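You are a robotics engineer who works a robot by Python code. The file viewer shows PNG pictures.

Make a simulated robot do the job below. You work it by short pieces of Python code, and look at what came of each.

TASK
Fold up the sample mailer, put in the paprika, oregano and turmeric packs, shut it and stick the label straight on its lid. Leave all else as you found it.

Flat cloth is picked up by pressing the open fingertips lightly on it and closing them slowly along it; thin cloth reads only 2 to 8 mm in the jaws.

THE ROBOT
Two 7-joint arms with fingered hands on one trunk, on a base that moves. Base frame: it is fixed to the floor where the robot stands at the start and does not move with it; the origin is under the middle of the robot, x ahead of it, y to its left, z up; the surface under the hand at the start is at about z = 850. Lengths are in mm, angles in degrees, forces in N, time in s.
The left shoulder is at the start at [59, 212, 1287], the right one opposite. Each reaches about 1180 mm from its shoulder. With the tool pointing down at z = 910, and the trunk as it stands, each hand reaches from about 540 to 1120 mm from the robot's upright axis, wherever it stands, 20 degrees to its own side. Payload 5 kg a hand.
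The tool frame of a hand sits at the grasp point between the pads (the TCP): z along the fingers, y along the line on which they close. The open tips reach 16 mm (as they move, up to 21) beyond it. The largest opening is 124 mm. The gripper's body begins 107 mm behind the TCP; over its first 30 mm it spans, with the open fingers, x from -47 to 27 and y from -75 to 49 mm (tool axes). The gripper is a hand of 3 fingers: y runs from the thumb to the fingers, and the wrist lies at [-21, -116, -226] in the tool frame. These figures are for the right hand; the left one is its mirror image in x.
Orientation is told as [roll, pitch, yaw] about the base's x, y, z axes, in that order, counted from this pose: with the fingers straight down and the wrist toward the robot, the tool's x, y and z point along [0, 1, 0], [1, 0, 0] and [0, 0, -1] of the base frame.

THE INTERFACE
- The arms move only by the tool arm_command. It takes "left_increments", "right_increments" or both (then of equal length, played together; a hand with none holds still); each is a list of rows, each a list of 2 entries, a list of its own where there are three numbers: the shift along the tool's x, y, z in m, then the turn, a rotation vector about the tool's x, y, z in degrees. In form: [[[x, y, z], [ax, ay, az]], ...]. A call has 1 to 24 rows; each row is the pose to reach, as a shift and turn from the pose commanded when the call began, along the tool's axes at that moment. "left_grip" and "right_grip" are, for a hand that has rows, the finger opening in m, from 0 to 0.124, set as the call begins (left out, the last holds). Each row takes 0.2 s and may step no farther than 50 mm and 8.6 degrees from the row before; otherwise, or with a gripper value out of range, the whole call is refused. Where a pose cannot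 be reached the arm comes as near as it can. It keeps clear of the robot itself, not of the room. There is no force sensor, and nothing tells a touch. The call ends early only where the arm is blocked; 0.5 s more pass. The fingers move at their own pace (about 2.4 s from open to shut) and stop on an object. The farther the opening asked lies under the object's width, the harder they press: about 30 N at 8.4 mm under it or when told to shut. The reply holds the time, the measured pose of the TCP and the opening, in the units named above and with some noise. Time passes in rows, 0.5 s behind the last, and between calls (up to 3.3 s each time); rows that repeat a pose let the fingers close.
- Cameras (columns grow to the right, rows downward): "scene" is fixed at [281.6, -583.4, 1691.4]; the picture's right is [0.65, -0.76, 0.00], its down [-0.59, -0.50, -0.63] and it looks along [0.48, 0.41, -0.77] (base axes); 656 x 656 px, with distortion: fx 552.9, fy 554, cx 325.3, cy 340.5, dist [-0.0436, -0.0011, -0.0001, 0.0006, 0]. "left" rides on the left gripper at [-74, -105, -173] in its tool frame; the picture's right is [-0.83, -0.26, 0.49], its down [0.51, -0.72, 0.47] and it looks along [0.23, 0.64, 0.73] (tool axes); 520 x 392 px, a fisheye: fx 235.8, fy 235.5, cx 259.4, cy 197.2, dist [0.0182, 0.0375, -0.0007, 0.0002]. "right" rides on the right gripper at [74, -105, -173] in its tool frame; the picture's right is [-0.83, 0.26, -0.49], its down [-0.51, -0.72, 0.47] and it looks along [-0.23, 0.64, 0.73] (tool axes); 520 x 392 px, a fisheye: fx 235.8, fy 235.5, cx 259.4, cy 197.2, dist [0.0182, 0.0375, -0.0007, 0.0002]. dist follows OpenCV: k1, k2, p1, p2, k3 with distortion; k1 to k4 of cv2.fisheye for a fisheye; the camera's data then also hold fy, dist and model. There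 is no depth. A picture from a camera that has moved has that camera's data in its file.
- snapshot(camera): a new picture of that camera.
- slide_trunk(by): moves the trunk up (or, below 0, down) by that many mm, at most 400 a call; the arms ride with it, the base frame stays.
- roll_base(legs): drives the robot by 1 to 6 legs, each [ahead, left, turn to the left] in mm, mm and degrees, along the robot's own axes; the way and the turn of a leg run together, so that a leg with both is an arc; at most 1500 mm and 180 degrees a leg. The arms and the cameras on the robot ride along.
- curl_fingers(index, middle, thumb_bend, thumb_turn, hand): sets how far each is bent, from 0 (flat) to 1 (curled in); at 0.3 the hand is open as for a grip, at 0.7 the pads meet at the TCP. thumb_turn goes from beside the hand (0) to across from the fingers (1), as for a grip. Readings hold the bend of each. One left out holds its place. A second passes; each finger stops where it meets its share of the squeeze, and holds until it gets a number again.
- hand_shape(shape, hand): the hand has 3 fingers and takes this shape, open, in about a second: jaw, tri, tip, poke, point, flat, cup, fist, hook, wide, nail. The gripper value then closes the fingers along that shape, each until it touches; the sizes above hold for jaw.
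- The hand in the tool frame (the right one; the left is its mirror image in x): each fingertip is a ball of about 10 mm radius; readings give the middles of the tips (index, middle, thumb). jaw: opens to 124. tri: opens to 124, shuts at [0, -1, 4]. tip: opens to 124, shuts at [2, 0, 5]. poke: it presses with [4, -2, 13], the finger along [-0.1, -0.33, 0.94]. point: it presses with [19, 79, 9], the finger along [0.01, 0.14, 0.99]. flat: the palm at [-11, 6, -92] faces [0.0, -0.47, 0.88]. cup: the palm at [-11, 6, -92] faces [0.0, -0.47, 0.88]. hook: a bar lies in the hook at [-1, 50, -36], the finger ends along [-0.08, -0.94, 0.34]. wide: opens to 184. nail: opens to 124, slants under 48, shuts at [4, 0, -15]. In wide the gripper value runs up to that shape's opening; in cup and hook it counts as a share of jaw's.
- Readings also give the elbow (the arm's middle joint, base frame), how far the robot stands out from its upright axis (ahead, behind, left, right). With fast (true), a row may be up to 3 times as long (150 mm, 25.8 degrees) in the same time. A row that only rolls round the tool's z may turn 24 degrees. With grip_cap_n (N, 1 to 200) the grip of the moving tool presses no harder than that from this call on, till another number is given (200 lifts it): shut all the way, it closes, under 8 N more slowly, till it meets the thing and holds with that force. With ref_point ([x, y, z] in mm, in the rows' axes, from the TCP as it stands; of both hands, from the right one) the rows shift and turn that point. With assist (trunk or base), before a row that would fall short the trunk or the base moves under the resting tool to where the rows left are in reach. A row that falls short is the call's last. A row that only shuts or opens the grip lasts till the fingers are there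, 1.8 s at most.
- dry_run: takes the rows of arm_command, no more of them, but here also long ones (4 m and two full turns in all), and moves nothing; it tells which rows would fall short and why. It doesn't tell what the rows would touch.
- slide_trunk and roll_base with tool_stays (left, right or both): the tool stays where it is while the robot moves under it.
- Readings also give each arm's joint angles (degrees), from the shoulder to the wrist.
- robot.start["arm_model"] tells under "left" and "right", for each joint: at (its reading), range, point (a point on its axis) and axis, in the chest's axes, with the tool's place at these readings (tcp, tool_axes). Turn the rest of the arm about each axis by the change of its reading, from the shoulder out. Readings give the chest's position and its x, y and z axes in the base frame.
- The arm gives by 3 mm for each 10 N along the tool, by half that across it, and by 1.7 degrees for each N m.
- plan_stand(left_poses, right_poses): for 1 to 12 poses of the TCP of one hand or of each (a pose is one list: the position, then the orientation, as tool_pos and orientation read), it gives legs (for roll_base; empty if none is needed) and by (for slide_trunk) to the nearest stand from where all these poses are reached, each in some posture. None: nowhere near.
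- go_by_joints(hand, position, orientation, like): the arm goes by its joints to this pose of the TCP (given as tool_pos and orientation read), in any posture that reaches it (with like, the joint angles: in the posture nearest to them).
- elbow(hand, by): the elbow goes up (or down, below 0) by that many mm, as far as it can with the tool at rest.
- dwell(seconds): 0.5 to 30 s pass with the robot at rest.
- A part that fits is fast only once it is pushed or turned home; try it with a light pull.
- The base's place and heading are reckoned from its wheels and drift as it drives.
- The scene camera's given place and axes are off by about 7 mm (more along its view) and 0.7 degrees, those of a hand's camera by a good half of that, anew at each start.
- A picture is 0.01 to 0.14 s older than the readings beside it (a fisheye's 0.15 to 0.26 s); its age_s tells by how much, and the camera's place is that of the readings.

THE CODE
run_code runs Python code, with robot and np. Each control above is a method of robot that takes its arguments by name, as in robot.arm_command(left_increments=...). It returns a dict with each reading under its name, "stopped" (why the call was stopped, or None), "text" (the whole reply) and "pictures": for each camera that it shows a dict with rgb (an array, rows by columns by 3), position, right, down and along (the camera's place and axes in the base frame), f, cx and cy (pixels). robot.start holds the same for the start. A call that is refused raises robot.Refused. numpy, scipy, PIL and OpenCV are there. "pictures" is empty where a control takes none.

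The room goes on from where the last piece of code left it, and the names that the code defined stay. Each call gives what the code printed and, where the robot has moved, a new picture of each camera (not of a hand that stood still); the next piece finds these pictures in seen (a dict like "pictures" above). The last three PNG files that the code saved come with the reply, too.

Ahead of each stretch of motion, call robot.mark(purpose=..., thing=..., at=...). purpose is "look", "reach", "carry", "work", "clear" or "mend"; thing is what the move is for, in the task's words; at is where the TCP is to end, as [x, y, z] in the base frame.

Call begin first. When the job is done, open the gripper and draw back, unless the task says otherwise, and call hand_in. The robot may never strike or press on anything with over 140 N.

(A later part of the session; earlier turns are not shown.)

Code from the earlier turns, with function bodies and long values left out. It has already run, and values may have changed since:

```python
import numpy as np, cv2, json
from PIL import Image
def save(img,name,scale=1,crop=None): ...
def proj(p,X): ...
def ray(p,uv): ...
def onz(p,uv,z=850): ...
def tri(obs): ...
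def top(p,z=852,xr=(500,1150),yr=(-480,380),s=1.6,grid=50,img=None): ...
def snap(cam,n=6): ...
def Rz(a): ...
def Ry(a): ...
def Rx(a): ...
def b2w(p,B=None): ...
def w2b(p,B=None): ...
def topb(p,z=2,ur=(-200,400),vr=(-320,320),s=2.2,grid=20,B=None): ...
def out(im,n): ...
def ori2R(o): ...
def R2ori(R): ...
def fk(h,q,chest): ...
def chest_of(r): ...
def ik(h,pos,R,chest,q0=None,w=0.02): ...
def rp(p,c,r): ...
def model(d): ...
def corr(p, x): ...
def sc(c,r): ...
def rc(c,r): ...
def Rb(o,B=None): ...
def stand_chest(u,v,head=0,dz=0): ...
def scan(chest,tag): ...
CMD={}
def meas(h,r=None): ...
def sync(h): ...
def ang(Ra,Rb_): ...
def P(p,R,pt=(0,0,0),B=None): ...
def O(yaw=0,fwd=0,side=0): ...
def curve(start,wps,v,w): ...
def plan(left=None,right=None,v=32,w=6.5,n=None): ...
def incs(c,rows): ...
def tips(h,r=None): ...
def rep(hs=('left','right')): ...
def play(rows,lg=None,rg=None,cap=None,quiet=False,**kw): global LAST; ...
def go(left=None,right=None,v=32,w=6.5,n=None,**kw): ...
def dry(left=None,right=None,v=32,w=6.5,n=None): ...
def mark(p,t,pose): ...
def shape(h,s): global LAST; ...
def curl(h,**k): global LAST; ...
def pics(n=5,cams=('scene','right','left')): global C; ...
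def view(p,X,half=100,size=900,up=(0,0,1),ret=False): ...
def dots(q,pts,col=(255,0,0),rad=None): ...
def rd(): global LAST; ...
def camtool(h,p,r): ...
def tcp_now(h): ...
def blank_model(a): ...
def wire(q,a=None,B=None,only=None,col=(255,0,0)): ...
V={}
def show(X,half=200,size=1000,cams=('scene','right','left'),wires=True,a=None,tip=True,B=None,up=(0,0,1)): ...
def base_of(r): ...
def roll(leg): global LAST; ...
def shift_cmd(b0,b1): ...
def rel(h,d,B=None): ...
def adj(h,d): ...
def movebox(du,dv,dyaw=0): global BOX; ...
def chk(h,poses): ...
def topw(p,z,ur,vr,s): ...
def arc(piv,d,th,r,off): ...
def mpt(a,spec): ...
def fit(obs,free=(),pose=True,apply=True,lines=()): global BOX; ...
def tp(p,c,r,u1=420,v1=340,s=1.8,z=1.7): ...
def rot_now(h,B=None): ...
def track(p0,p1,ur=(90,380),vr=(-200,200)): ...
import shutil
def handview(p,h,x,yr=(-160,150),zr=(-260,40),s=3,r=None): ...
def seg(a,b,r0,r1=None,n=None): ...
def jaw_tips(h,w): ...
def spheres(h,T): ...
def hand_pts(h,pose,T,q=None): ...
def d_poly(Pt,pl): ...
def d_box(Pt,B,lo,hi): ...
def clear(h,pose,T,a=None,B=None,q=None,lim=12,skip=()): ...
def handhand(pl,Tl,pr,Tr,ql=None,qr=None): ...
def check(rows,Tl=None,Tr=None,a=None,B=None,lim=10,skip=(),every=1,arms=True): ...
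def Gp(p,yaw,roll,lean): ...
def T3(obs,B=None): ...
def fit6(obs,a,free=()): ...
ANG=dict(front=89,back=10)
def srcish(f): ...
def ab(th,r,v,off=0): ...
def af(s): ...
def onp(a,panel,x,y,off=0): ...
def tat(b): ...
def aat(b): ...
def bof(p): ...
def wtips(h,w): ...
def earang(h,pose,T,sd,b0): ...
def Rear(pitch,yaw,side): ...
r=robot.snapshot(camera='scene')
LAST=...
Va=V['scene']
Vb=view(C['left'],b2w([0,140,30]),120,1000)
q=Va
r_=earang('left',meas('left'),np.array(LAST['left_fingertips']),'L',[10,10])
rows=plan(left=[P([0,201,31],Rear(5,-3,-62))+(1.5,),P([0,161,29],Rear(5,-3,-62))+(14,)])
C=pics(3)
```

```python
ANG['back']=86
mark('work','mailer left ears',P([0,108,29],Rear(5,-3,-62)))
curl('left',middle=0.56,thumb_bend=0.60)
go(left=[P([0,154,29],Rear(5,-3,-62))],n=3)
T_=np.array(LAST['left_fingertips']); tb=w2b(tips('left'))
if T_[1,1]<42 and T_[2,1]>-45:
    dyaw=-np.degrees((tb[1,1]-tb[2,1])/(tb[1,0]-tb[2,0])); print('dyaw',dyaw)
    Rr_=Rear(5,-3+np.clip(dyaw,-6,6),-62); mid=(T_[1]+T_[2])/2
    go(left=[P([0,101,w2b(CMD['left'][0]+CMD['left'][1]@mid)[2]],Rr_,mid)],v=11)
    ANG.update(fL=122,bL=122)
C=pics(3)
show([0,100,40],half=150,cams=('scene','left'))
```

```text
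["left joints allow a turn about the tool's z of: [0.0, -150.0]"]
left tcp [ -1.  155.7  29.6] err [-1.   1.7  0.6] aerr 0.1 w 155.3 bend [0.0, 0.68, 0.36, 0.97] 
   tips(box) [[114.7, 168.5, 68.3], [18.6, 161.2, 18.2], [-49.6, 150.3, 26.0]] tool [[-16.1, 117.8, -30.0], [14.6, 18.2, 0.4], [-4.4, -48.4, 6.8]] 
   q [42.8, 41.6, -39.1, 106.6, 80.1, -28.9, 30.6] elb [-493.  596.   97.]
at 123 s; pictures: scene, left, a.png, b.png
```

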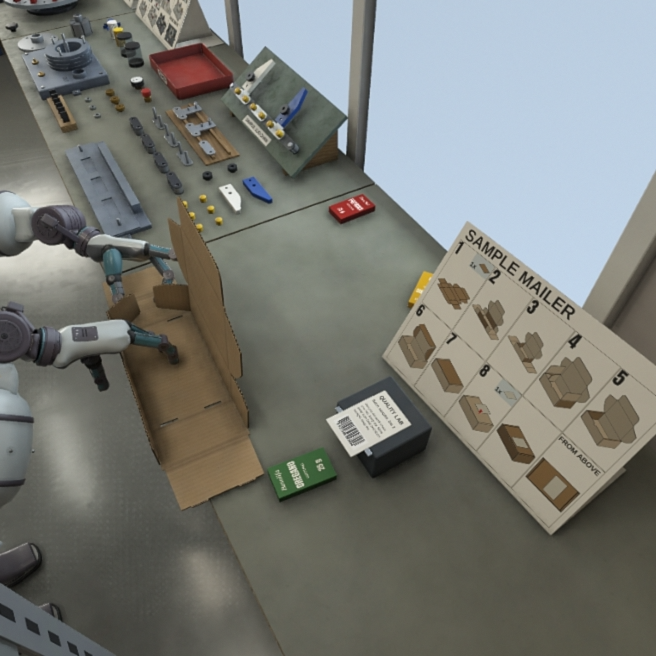

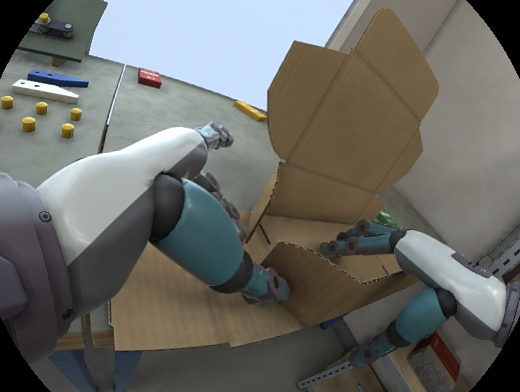

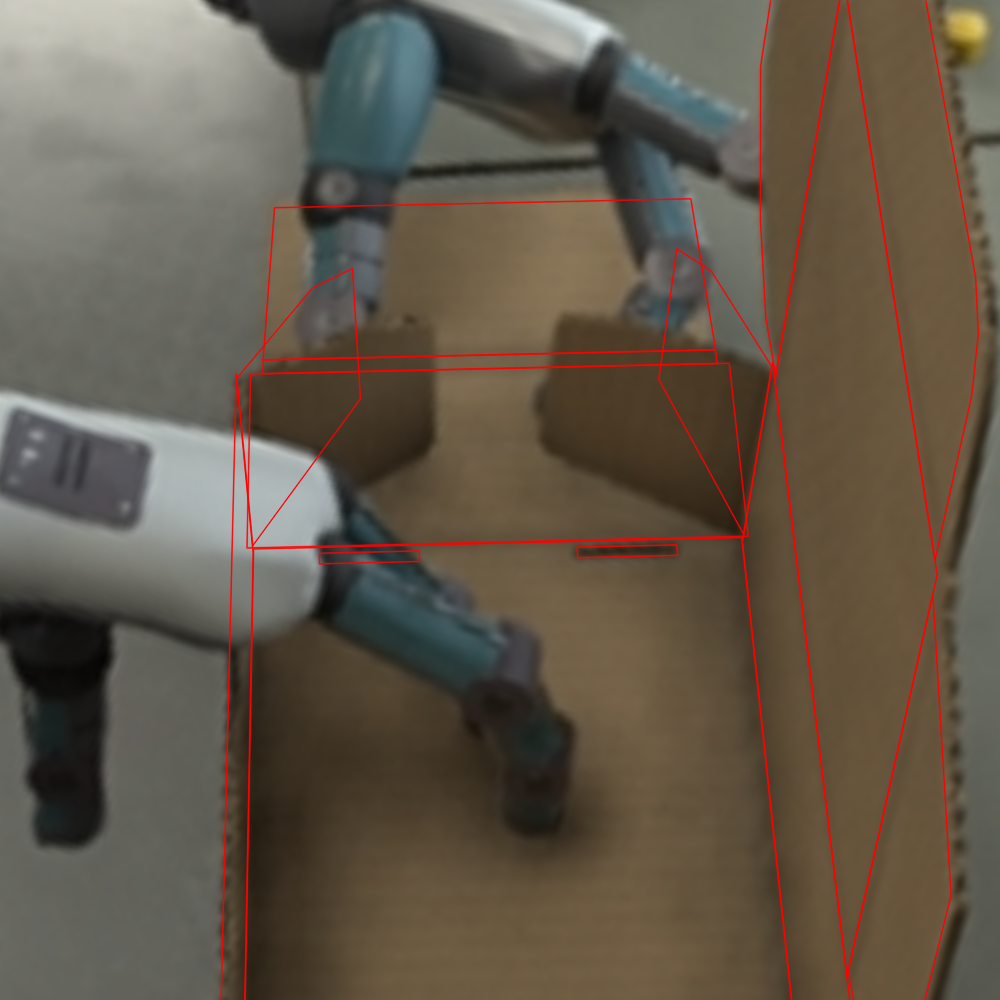

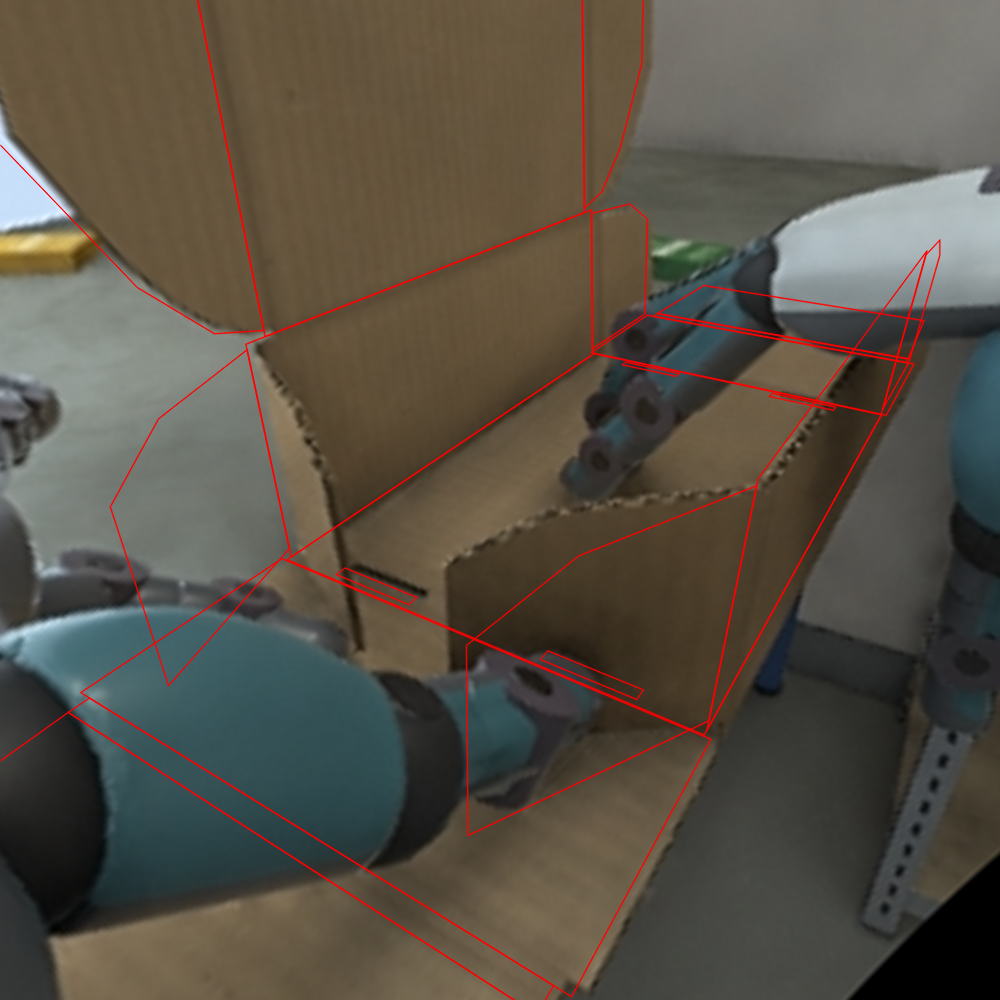

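```python
go(left=[P([9,138,29],Rear(5,-6,-62))],n=3)
C=pics(3)
r_=earang('left',meas('left'),np.array(LAST['left_fingertips']),'L',[55,55]); print(r_); ANG.update(fL=r_[0][0],bL=r_[1][0])
show([0,100,40],half=150,cams=('scene','left'))
```

```text
["left joints allow a turn about the tool's z of: [180.0, -150.0]"]
left tcp [  8.8 138.3  28.9] err [-0.2  0.3 -0.1] aerr 0.3 w 155.8 bend [0.0, 0.68, 0.36, 0.97] 
   tips(box) [[125.0, 145.2, 67.5], [28.6, 142.8, 17.5], [-40.1, 135.1, 25.3]] tool [[-16.1, 117.8, -30.0], [14.6, 18.2, 0.4], [-4.4, -48.4, 6.8]] 
   q [45.3, 39.3, -40.4, 104.2, 83.0, -31.2, 26.8] elb [-475.  584.   90.]
[(82, 'thumb_tip', 2), (76, 'middle_tip', 2)]
at 124 s; pictures: scene, left, a.png, b.png
```

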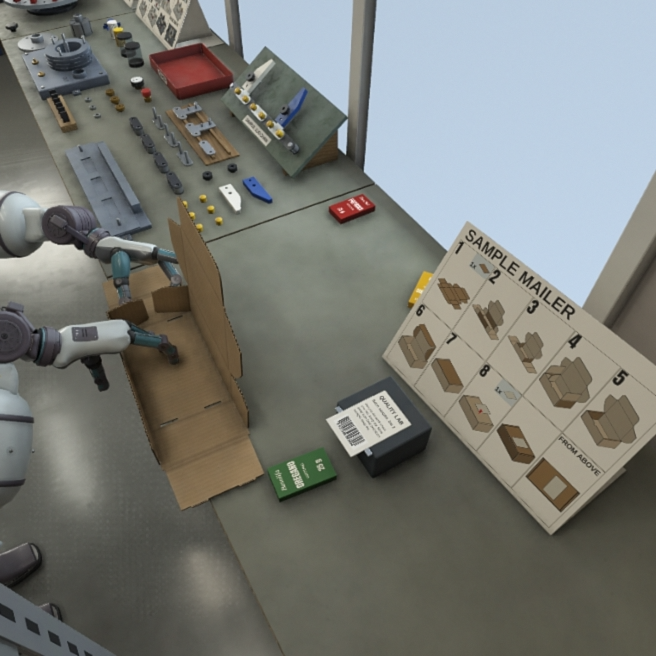

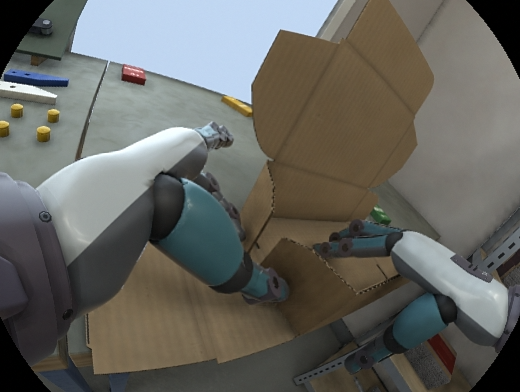

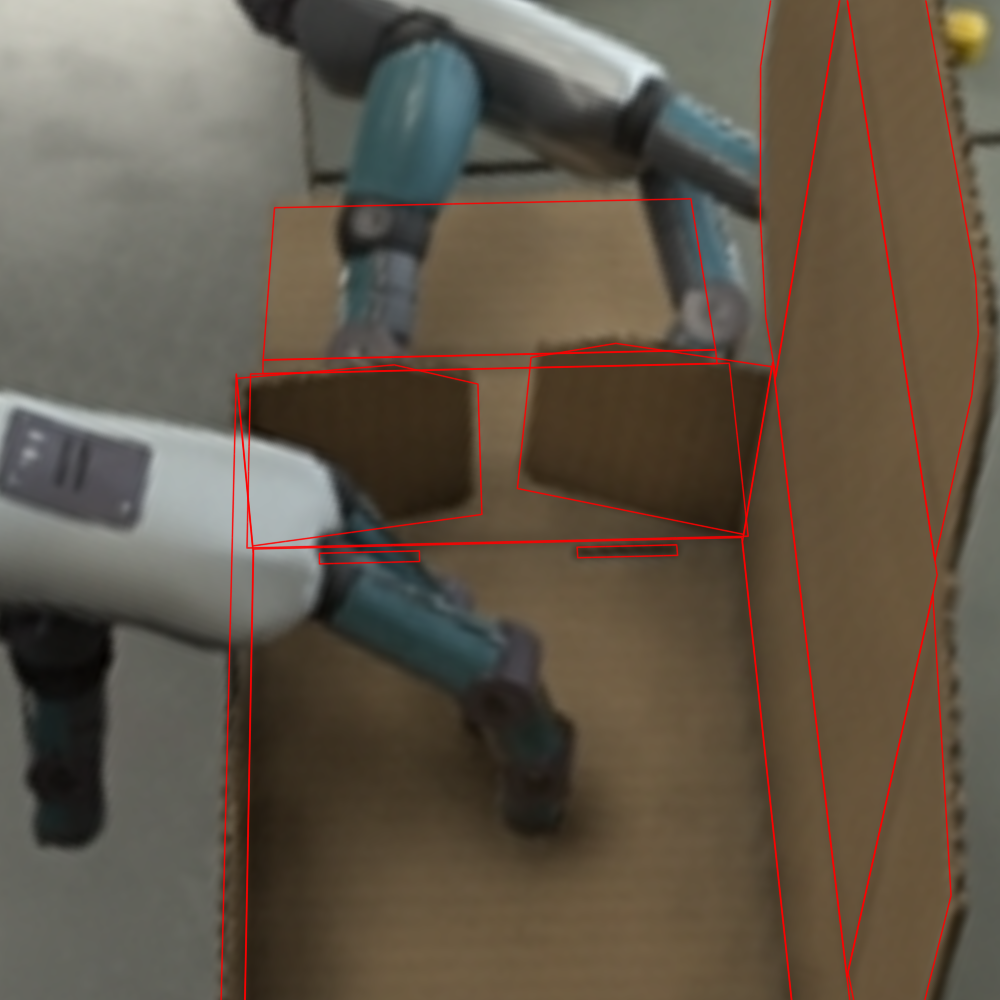

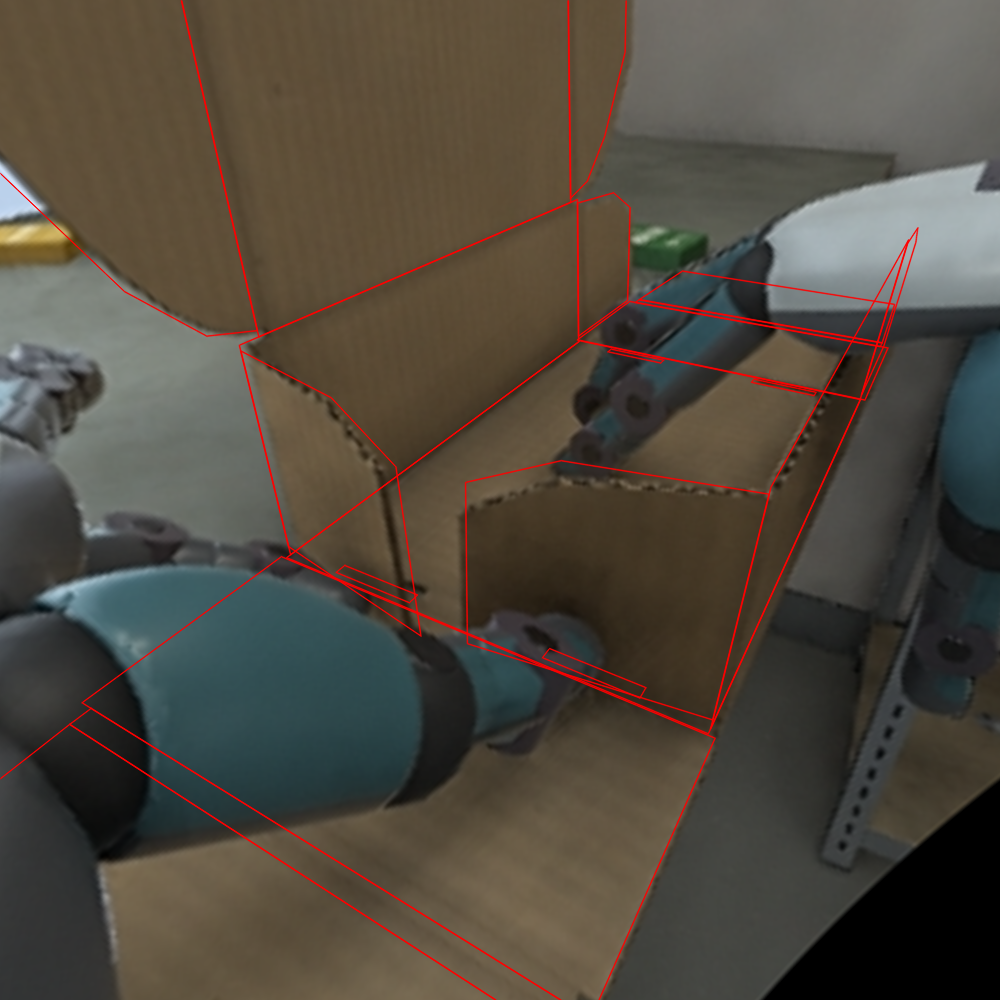

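```python
T_=np.array(LAST['left_fingertips']); mid=(T_[1]+T_[2])/2
for yw in (-12,-9):
  for v_ in (96,88):
    p=P([1,v_,22],Rear(5,yw,-62),mid)
    a=dict(ANG); a.update(fL=125,bL=125)
    print(yw,v_,w2b(p[0]+T_@p[1].T).round().tolist(),[c for c in clear('left',p,T_,a,lim=14) if c[2] not in('table','base','oL')][:6], handhand(p,T_,meas('right'),LAST['right_fingertips']))
```

```text
-12 96 [[132.0, 88.0, 68.0], [36.0, 96.0, 18.0], [-34.0, 96.0, 26.0]] [(-10, 'middle', 'bL'), (-5, 'middle_tip', 'bL'), (-4, 'middle', 'back'), (-4, 'thumb_tip', 'fL'), (0, 'index', 'dL'), (1, 'thumb', 'fL')] (52, 'thumb_tip', 'index')
-12 88 [[132.0, 80.0, 68.0], [36.0, 88.0, 18.0], [-34.0, 88.0, 26.0]] [(-12, 'middle', 'bL'), (-11, 'middle_tip', 'bL'), (-11, 'thumb_tip', 'fL'), (-6, 'index', 'dL'), (-5, 'middle', 'back'), (-5, 'thumb', 'fL')] (45, 'thumb_tip', 'index')
-9 96 [[132.0, 95.0, 68.0], [35.0, 98.0, 18.0], [-33.0, 94.0, 26.0]] [(-8, 'middle', 'bL'), (-6, 'thumb_tip', 'fL'), (-3, 'middle_tip', 'bL'), (-1, 'middle', 'back'), (0, 'thumb', 'fL'), (1, 'index', 'dL')] (50, 'thumb_tip', 'index')
-9 88 [[132.0, 87.0, 68.0], [35.0, 90.0, 18.0], [-33.0, 86.0, 26.0]] [(-12, 'middle', 'bL'), (-11, 'thumb_tip', 'fL'), (-10, 'middle_tip', 'bL'), (-7, 'thumb', 'fL'), (-4, 'index', 'dL'), (-4, 'middle', 'back')] (43, 'thumb_tip', 'index')
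at 124 s; pictures: none, as the robot has not moved
```

```python
for w in (44,56):
  b=[72,72]; T_=jaw_tips('left',w); mid=(T_[0]+T_[2])/2
  for v_ in (135,120,105,100,95,90):
    p=P([0,v_,34],Rear(0,3,-66),mid)
    r_=earang('left',p,T_,'L',b); b=[r_[0][0],r_[1][0]]
    a=dict(ANG); a.update(fL=b[0],bL=b[1])
    print(w,v_,r_,w2b(p[0]+T_@p[1].T).round().tolist(),[c for c in clear('left',p,T_,a,lim=12) if c[2] not in('fL','bL','table','oL')][:3])
```

```text
44 135 [(83, 'thumb_tip', 2), (85, 'index_tip', 2)] [[32.0, 134.0, 38.0], [32.0, 144.0, 16.0], [-32.0, 136.0, 30.0]] []
44 120 [(102, 'thumb_tip', 1), (103, 'index_tip', 1)] [[32.0, 119.0, 38.0], [32.0, 129.0, 16.0], [-32.0, 121.0, 30.0]] [(6, 'middle_tip', 'base')]
44 105 [(121, 'thumb_tip', 2), (121, 'index_tip', 2)] [[32.0, 104.0, 38.0], [32.0, 114.0, 16.0], [-32.0, 106.0, 30.0]] [(3, 'middle_tip', 'base'), (6, 'middle', 'base')]
44 100 [(126, 'thumb_tip', 1), (126, 'index_tip', 2)] [[32.0, 99.0, 38.0], [32.0, 109.0, 16.0], [-32.0, 101.0, 30.0]] [(3, 'middle_tip', 'base'), (6, 'middle', 'base')]
44 95 [(131, 'thumb_tip', 2), (131, 'index_tip', 2)] [[32.0, 94.0, 38.0], [32.0, 104.0, 16.0], [-32.0, 96.0, 30.0]] [(3, 'middle_tip', 'base'), (6, 'middle', 'base')]
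44 90 [(135, 'thumb_tip', 1), (135, 'index', 1)] [[32.0, 89.0, 38.0], [32.0, 99.0, 16.0], [-32.0, 91.0, 30.0]] [(3, 'middle_tip', 'base'), (6, 'middle', 'base')]
56 135 [(82, 'thumb_tip', 1), (83, 'index_tip', 1)] [[38.0, 135.0, 38.0], [38.0, 145.0, 16.0], [-38.0, 135.0, 30.0]] []
56 120 [(105, 'thumb_tip', 2), (105, 'index_tip', 2)] [[38.0, 120.0, 38.0], [38.0, 130.0, 16.0], [-38.0, 120.0, 30.0]] [(7, 'middle_tip', 'base'), (12, 'middle', 'base')]
56 105 [(126, 'thumb_tip', 2), (125, 'index_tip', 2)] [[38.0, 105.0, 38.0], [38.0, 115.0, 16.0], [-38.0, 105.0, 30.0]] [(3, 'middle_tip', 'base'), (5, 'middle', 'base')]
56 100 [(132, 'thumb_tip', 2), (130, 'index_tip', 1)] [[38.0, 100.0, 38.0], [38.0, 110.0, 16.0], [-38.0, 100.0, 30.0]] [(3, 'middle_tip', 'base'), (5, 'middle', 'base')]
56 95 [(137, 'thumb_tip', 2), (135, 'index_tip', 1)] [[38.0, 95.0, 38.0], [38.0, 105.0, 16.0], [-38.0, 95.0, 30.0]] [(3, 'middle_tip', 'base'), (5, 'middle', 'base')]
56 90 [(141, 'thumb_tip', 2), (141, 'index', 1)] [[38.0, 90.0, 38.0], [38.0, 100.0, 16.0], [-38.0, 90.0, 30.0]] [(3, 'middle_tip', 'base'), (5, 'middle', 'base')]
at 124 s; pictures: none, as the robot has not moved
```

```python
T_=jaw_tips('left',54); mid=(T_[0]+T_[2])/2; Re=Rear(0,3,-66)
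mark('work','mailer left ears',P([0,100,35],Re,mid))
go(left=[P([0,137,35],Re,mid)],n=10,lg=54)
T_=np.array(LAST['left_fingertips'])
if abs(T_[0,1]-37)<8 and abs(T_[2,1]+37)<8:
    mid=(T_[0]+T_[2])/2
    go(left=[P([0,100,35],Re,mid)],v=10); ANG.update(fL=125,bL=125)
C=pics(3)
show([0,100,40],half=150,cams=('scene','left'))
```

```text
["left joints allow a turn about the tool's z of: [10.0, -140.0]"]
left tcp [ -1.6 142.1  33.8] err [-1.3 -0.7  0.9] aerr 0.2 w 36.7 bend [0.67, 0.6, 0.62, 1.0] 
   tips(box) [[16.7, 137.9, 40.0], [25.4, 148.0, 19.4], [-14.8, 141.9, 35.7]] tool [[-7.7, 18.1, 2.2], [15.0, 27.3, 1.8], [-1.6, -13.2, -1.2]] 
   q [39.9, 39.3, -36.9, 109.2, 67.5, -29.1, 47.8] elb [-504.  579.   79.]
at 127 s; pictures: scene, left, a.png, b.png
```

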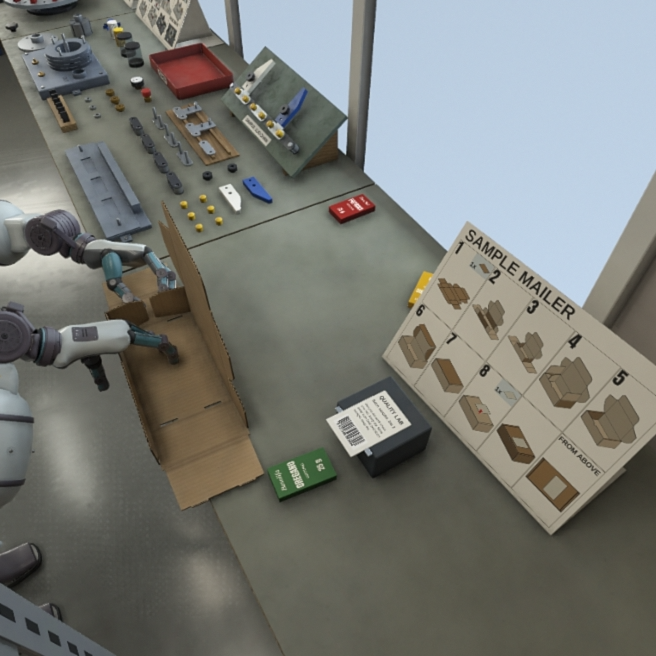

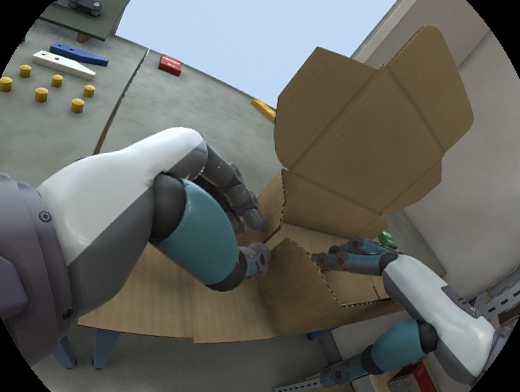

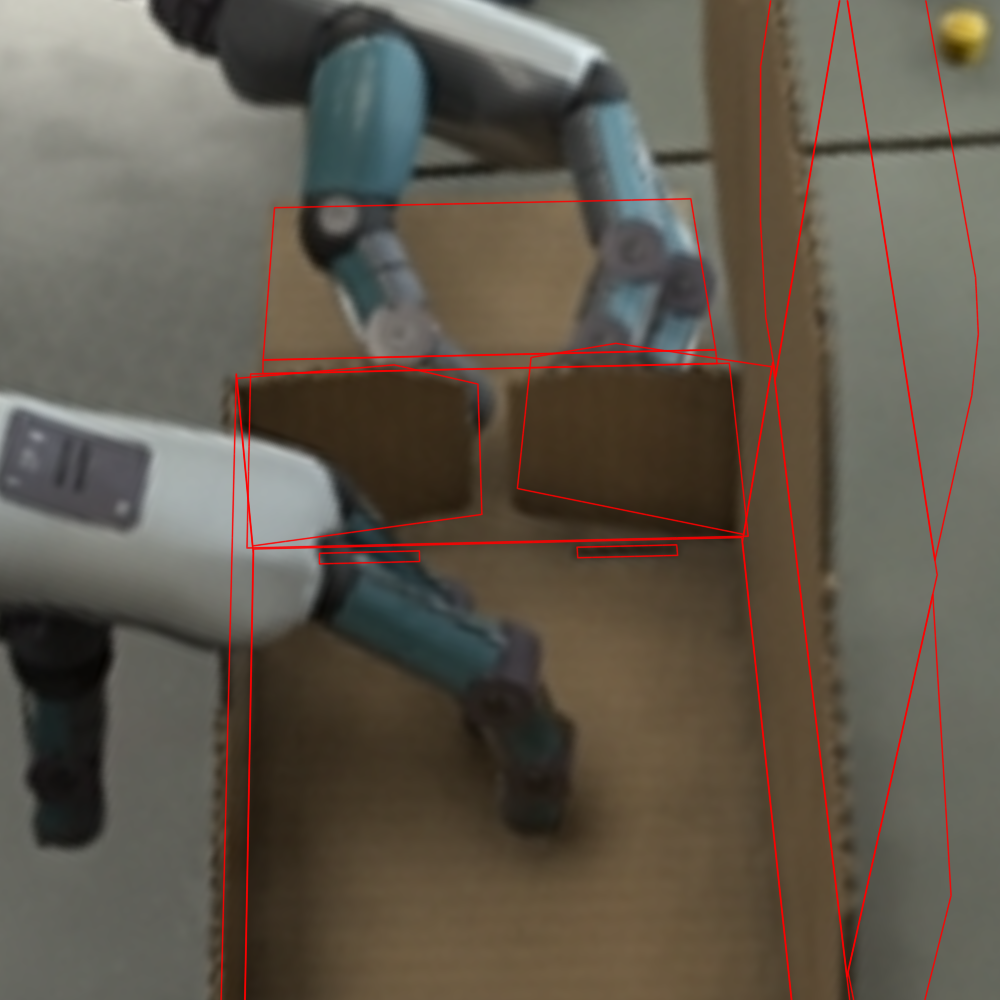

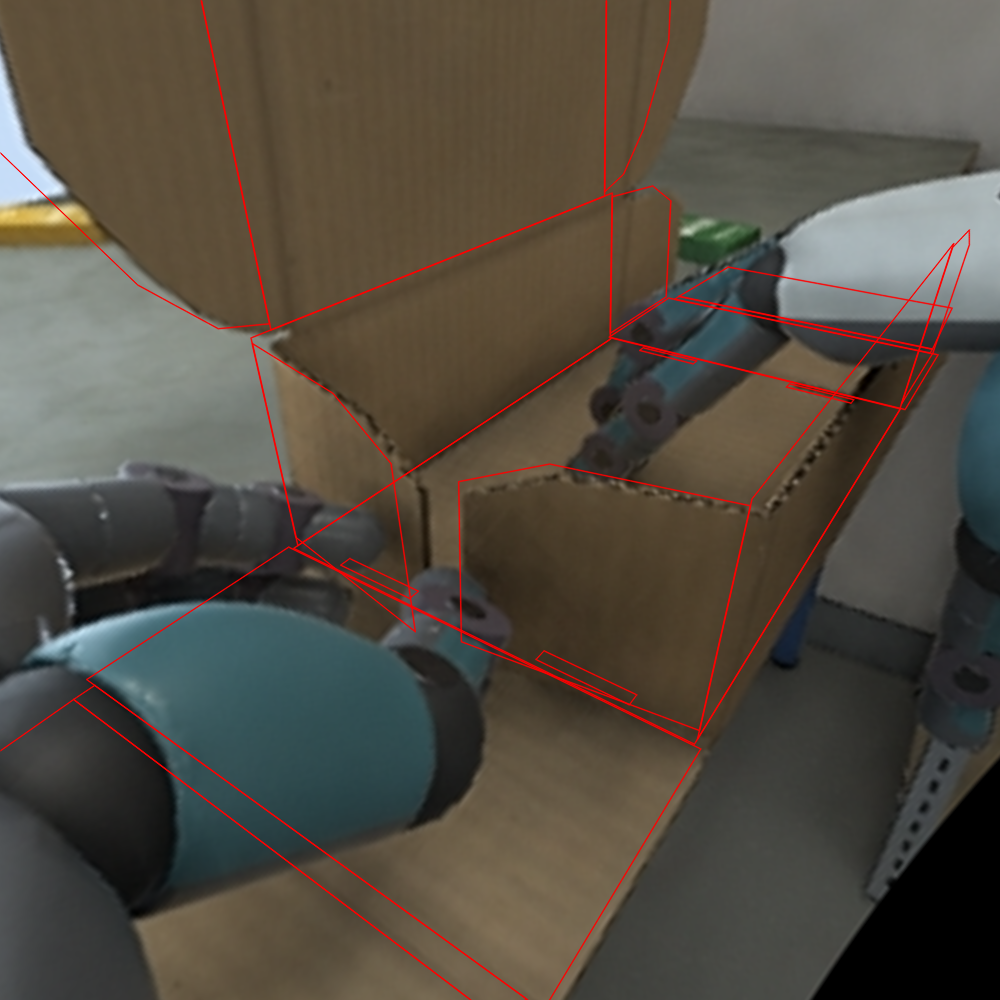

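```python
T_=jaw_tips('left',56); mid=(T_[0]+T_[2])/2
go(left=[P([0,135,35],Re,mid)],n=4,lg=60)
T_=np.array(LAST['left_fingertips'])
if abs(T_[0,1]-39)<8 and abs(T_[2,1]+39)<8:
    mid=(T_[0]+T_[2])/2
    go(left=[P([0,102,35],Re,mid)],v=10); ANG.update(fL=125,bL=125)
C=pics(3); ANG.update(back=89,front=88)
show([0,100,40],half=150,cams=('scene','left'))
```

```text
["left joints allow a turn about the tool's z of: [10.0, -140.0]"]
left tcp [ -1.5 142.1  35.1] err [-1.2  1.2  2.2] aerr 0.3 w 61.5 bend [0.5, 0.51, 0.5, 1.0] 
   tips(box) [[39.2, 136.7, 41.3], [37.4, 145.8, 18.6], [-42.7, 136.0, 33.2]] tool [[-8.6, 40.4, 4.4], [15.9, 39.0, 5.3], [0.0, -41.5, 4.2]] 
   q [39.8, 39.2, -36.9, 109.3, 67.1, -29.2, 47.9] elb [-505.  579.   80.]
["left joints allow a turn about the tool's z of: [10.0, -140.0]"]
left tcp [ -0.9 109.7  33.4] err [-1.1  2.   0.6] aerr 0.2 w 58.6 bend [0.51, 0.51, 0.51, 1.0] 
   tips(box) [[36.9, 103.7, 39.2], [38.0, 113.4, 16.8], [-40.4, 103.6, 32.0]] tool [[-8.5, 37.4, 4.9], [15.9, 39.0, 5.3], [-0.4, -39.8, 4.1]] 
   q [39.6, 35.4, -37.1, 109.6, 60.8, -31.0, 51.7] elb [-497.  552.   60.]
at 130 s; pictures: scene, left, a.png, b.png
```

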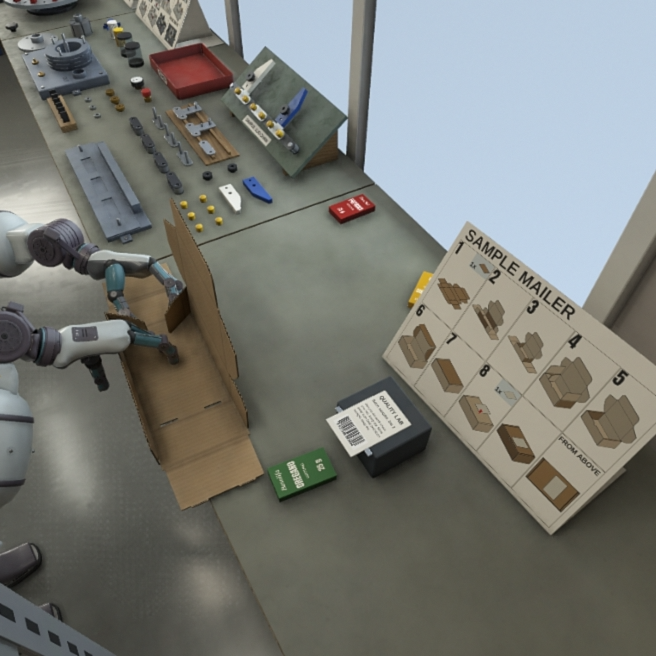

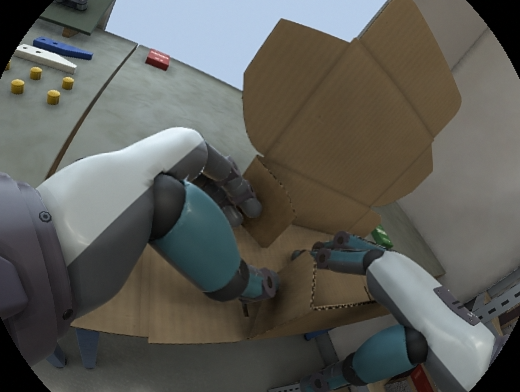

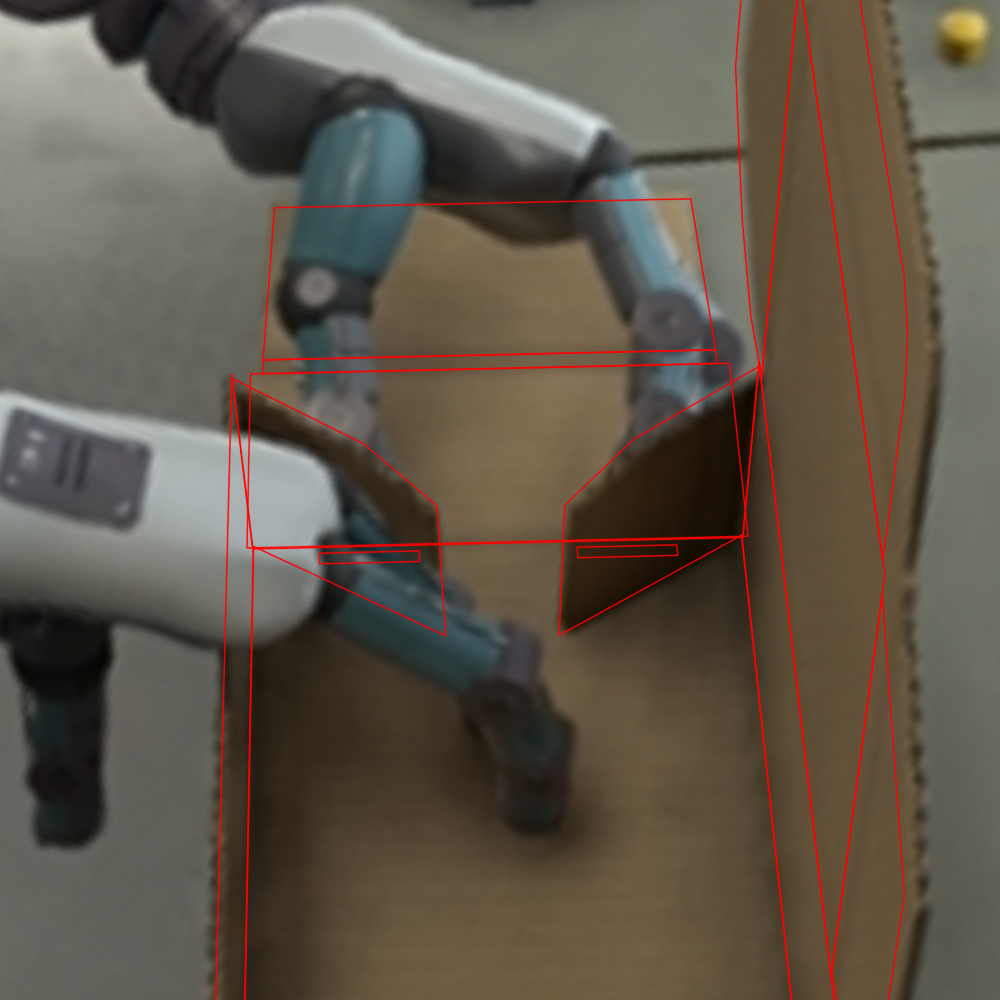

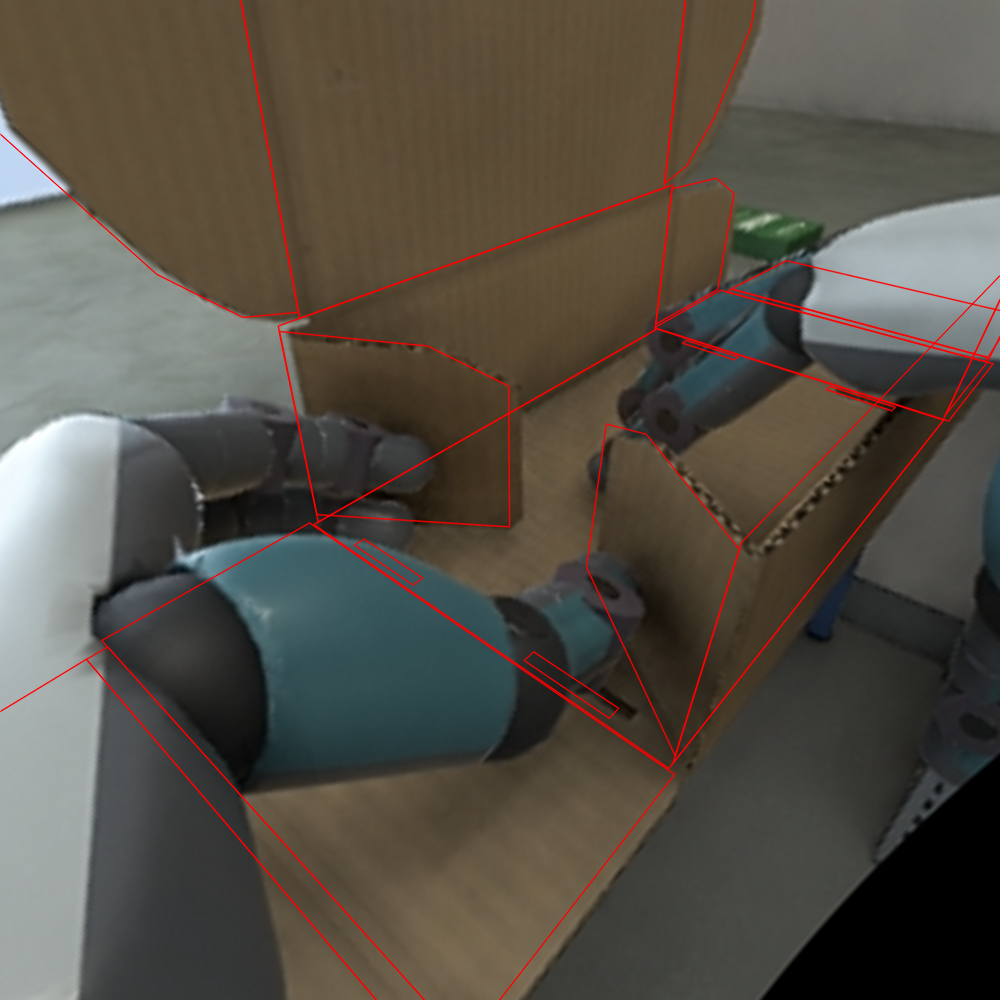

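```python
mark('work','mailer left ears',P([0.5,93.5,35],Re,mid))
go(left=[P([0.5,93.5,35],Re,mid)],n=2)
C=pics(2,cams=('scene',)); ANG.update(fL=134,bL=134); show([0,100,40],half=150,cams=('scene',)); shutil.copy('a.png','c.png')
mark('clear','mailer left ears',P([-8,175,48],Re,mid))
go(left=[P([0,135,36],Re,mid)+(16,),P([-8,175,48],Re,mid)],v=24)
C=pics(4); ANG.update(fL=92,bL=92)
show([0,100,40],half=150,cams=('scene','left'))
im=Image.open('c.png'); im.save('c.png')
```

```text
["left joints allow a turn about the tool's z of: [10.0, -140.0]"]
left tcp [ -0.6 101.   35.7] err [-1.3  1.8  2.9] aerr 0.2 w 60.1 bend [0.51, 0.51, 0.5, 1.0] 
   tips(box) [[38.7, 96.2, 42.0], [38.3, 104.7, 19.2], [-41.2, 96.6, 35.0]] tool [[-8.4, 39.0, 3.8], [15.9, 39.0, 5.3], [-0.4, -40.8, 2.3]] 
   q [39.8, 34.3, -37.1, 109.5, 59.4, -31.5, 52.6] elb [-495.  547.   54.]
["left joints allow a turn about the tool's z of: [0.0, -140.0]"]
left tcp [ -8.3 180.4  47.4] err [-0.6 -0.3  1.6] aerr 0.3 w 59.9 bend [0.51, 0.51, 0.5, 1.0] 
   tips(box) [[31.1, 174.8, 52.6], [30.6, 184.2, 30.8], [-48.9, 174.9, 46.2]] tool [[-7.8, 39.1, 4.9], [15.9, 39.0, 5.3], [-0.3, -40.8, 3.5]] 
   q [39.7, 44.0, -35.9, 110.4, 73.9, -28.1, 44.7] elb [-519.  614.  102.]
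at 133 s; pictures: scene, left, a.png, b.png, c.png
```

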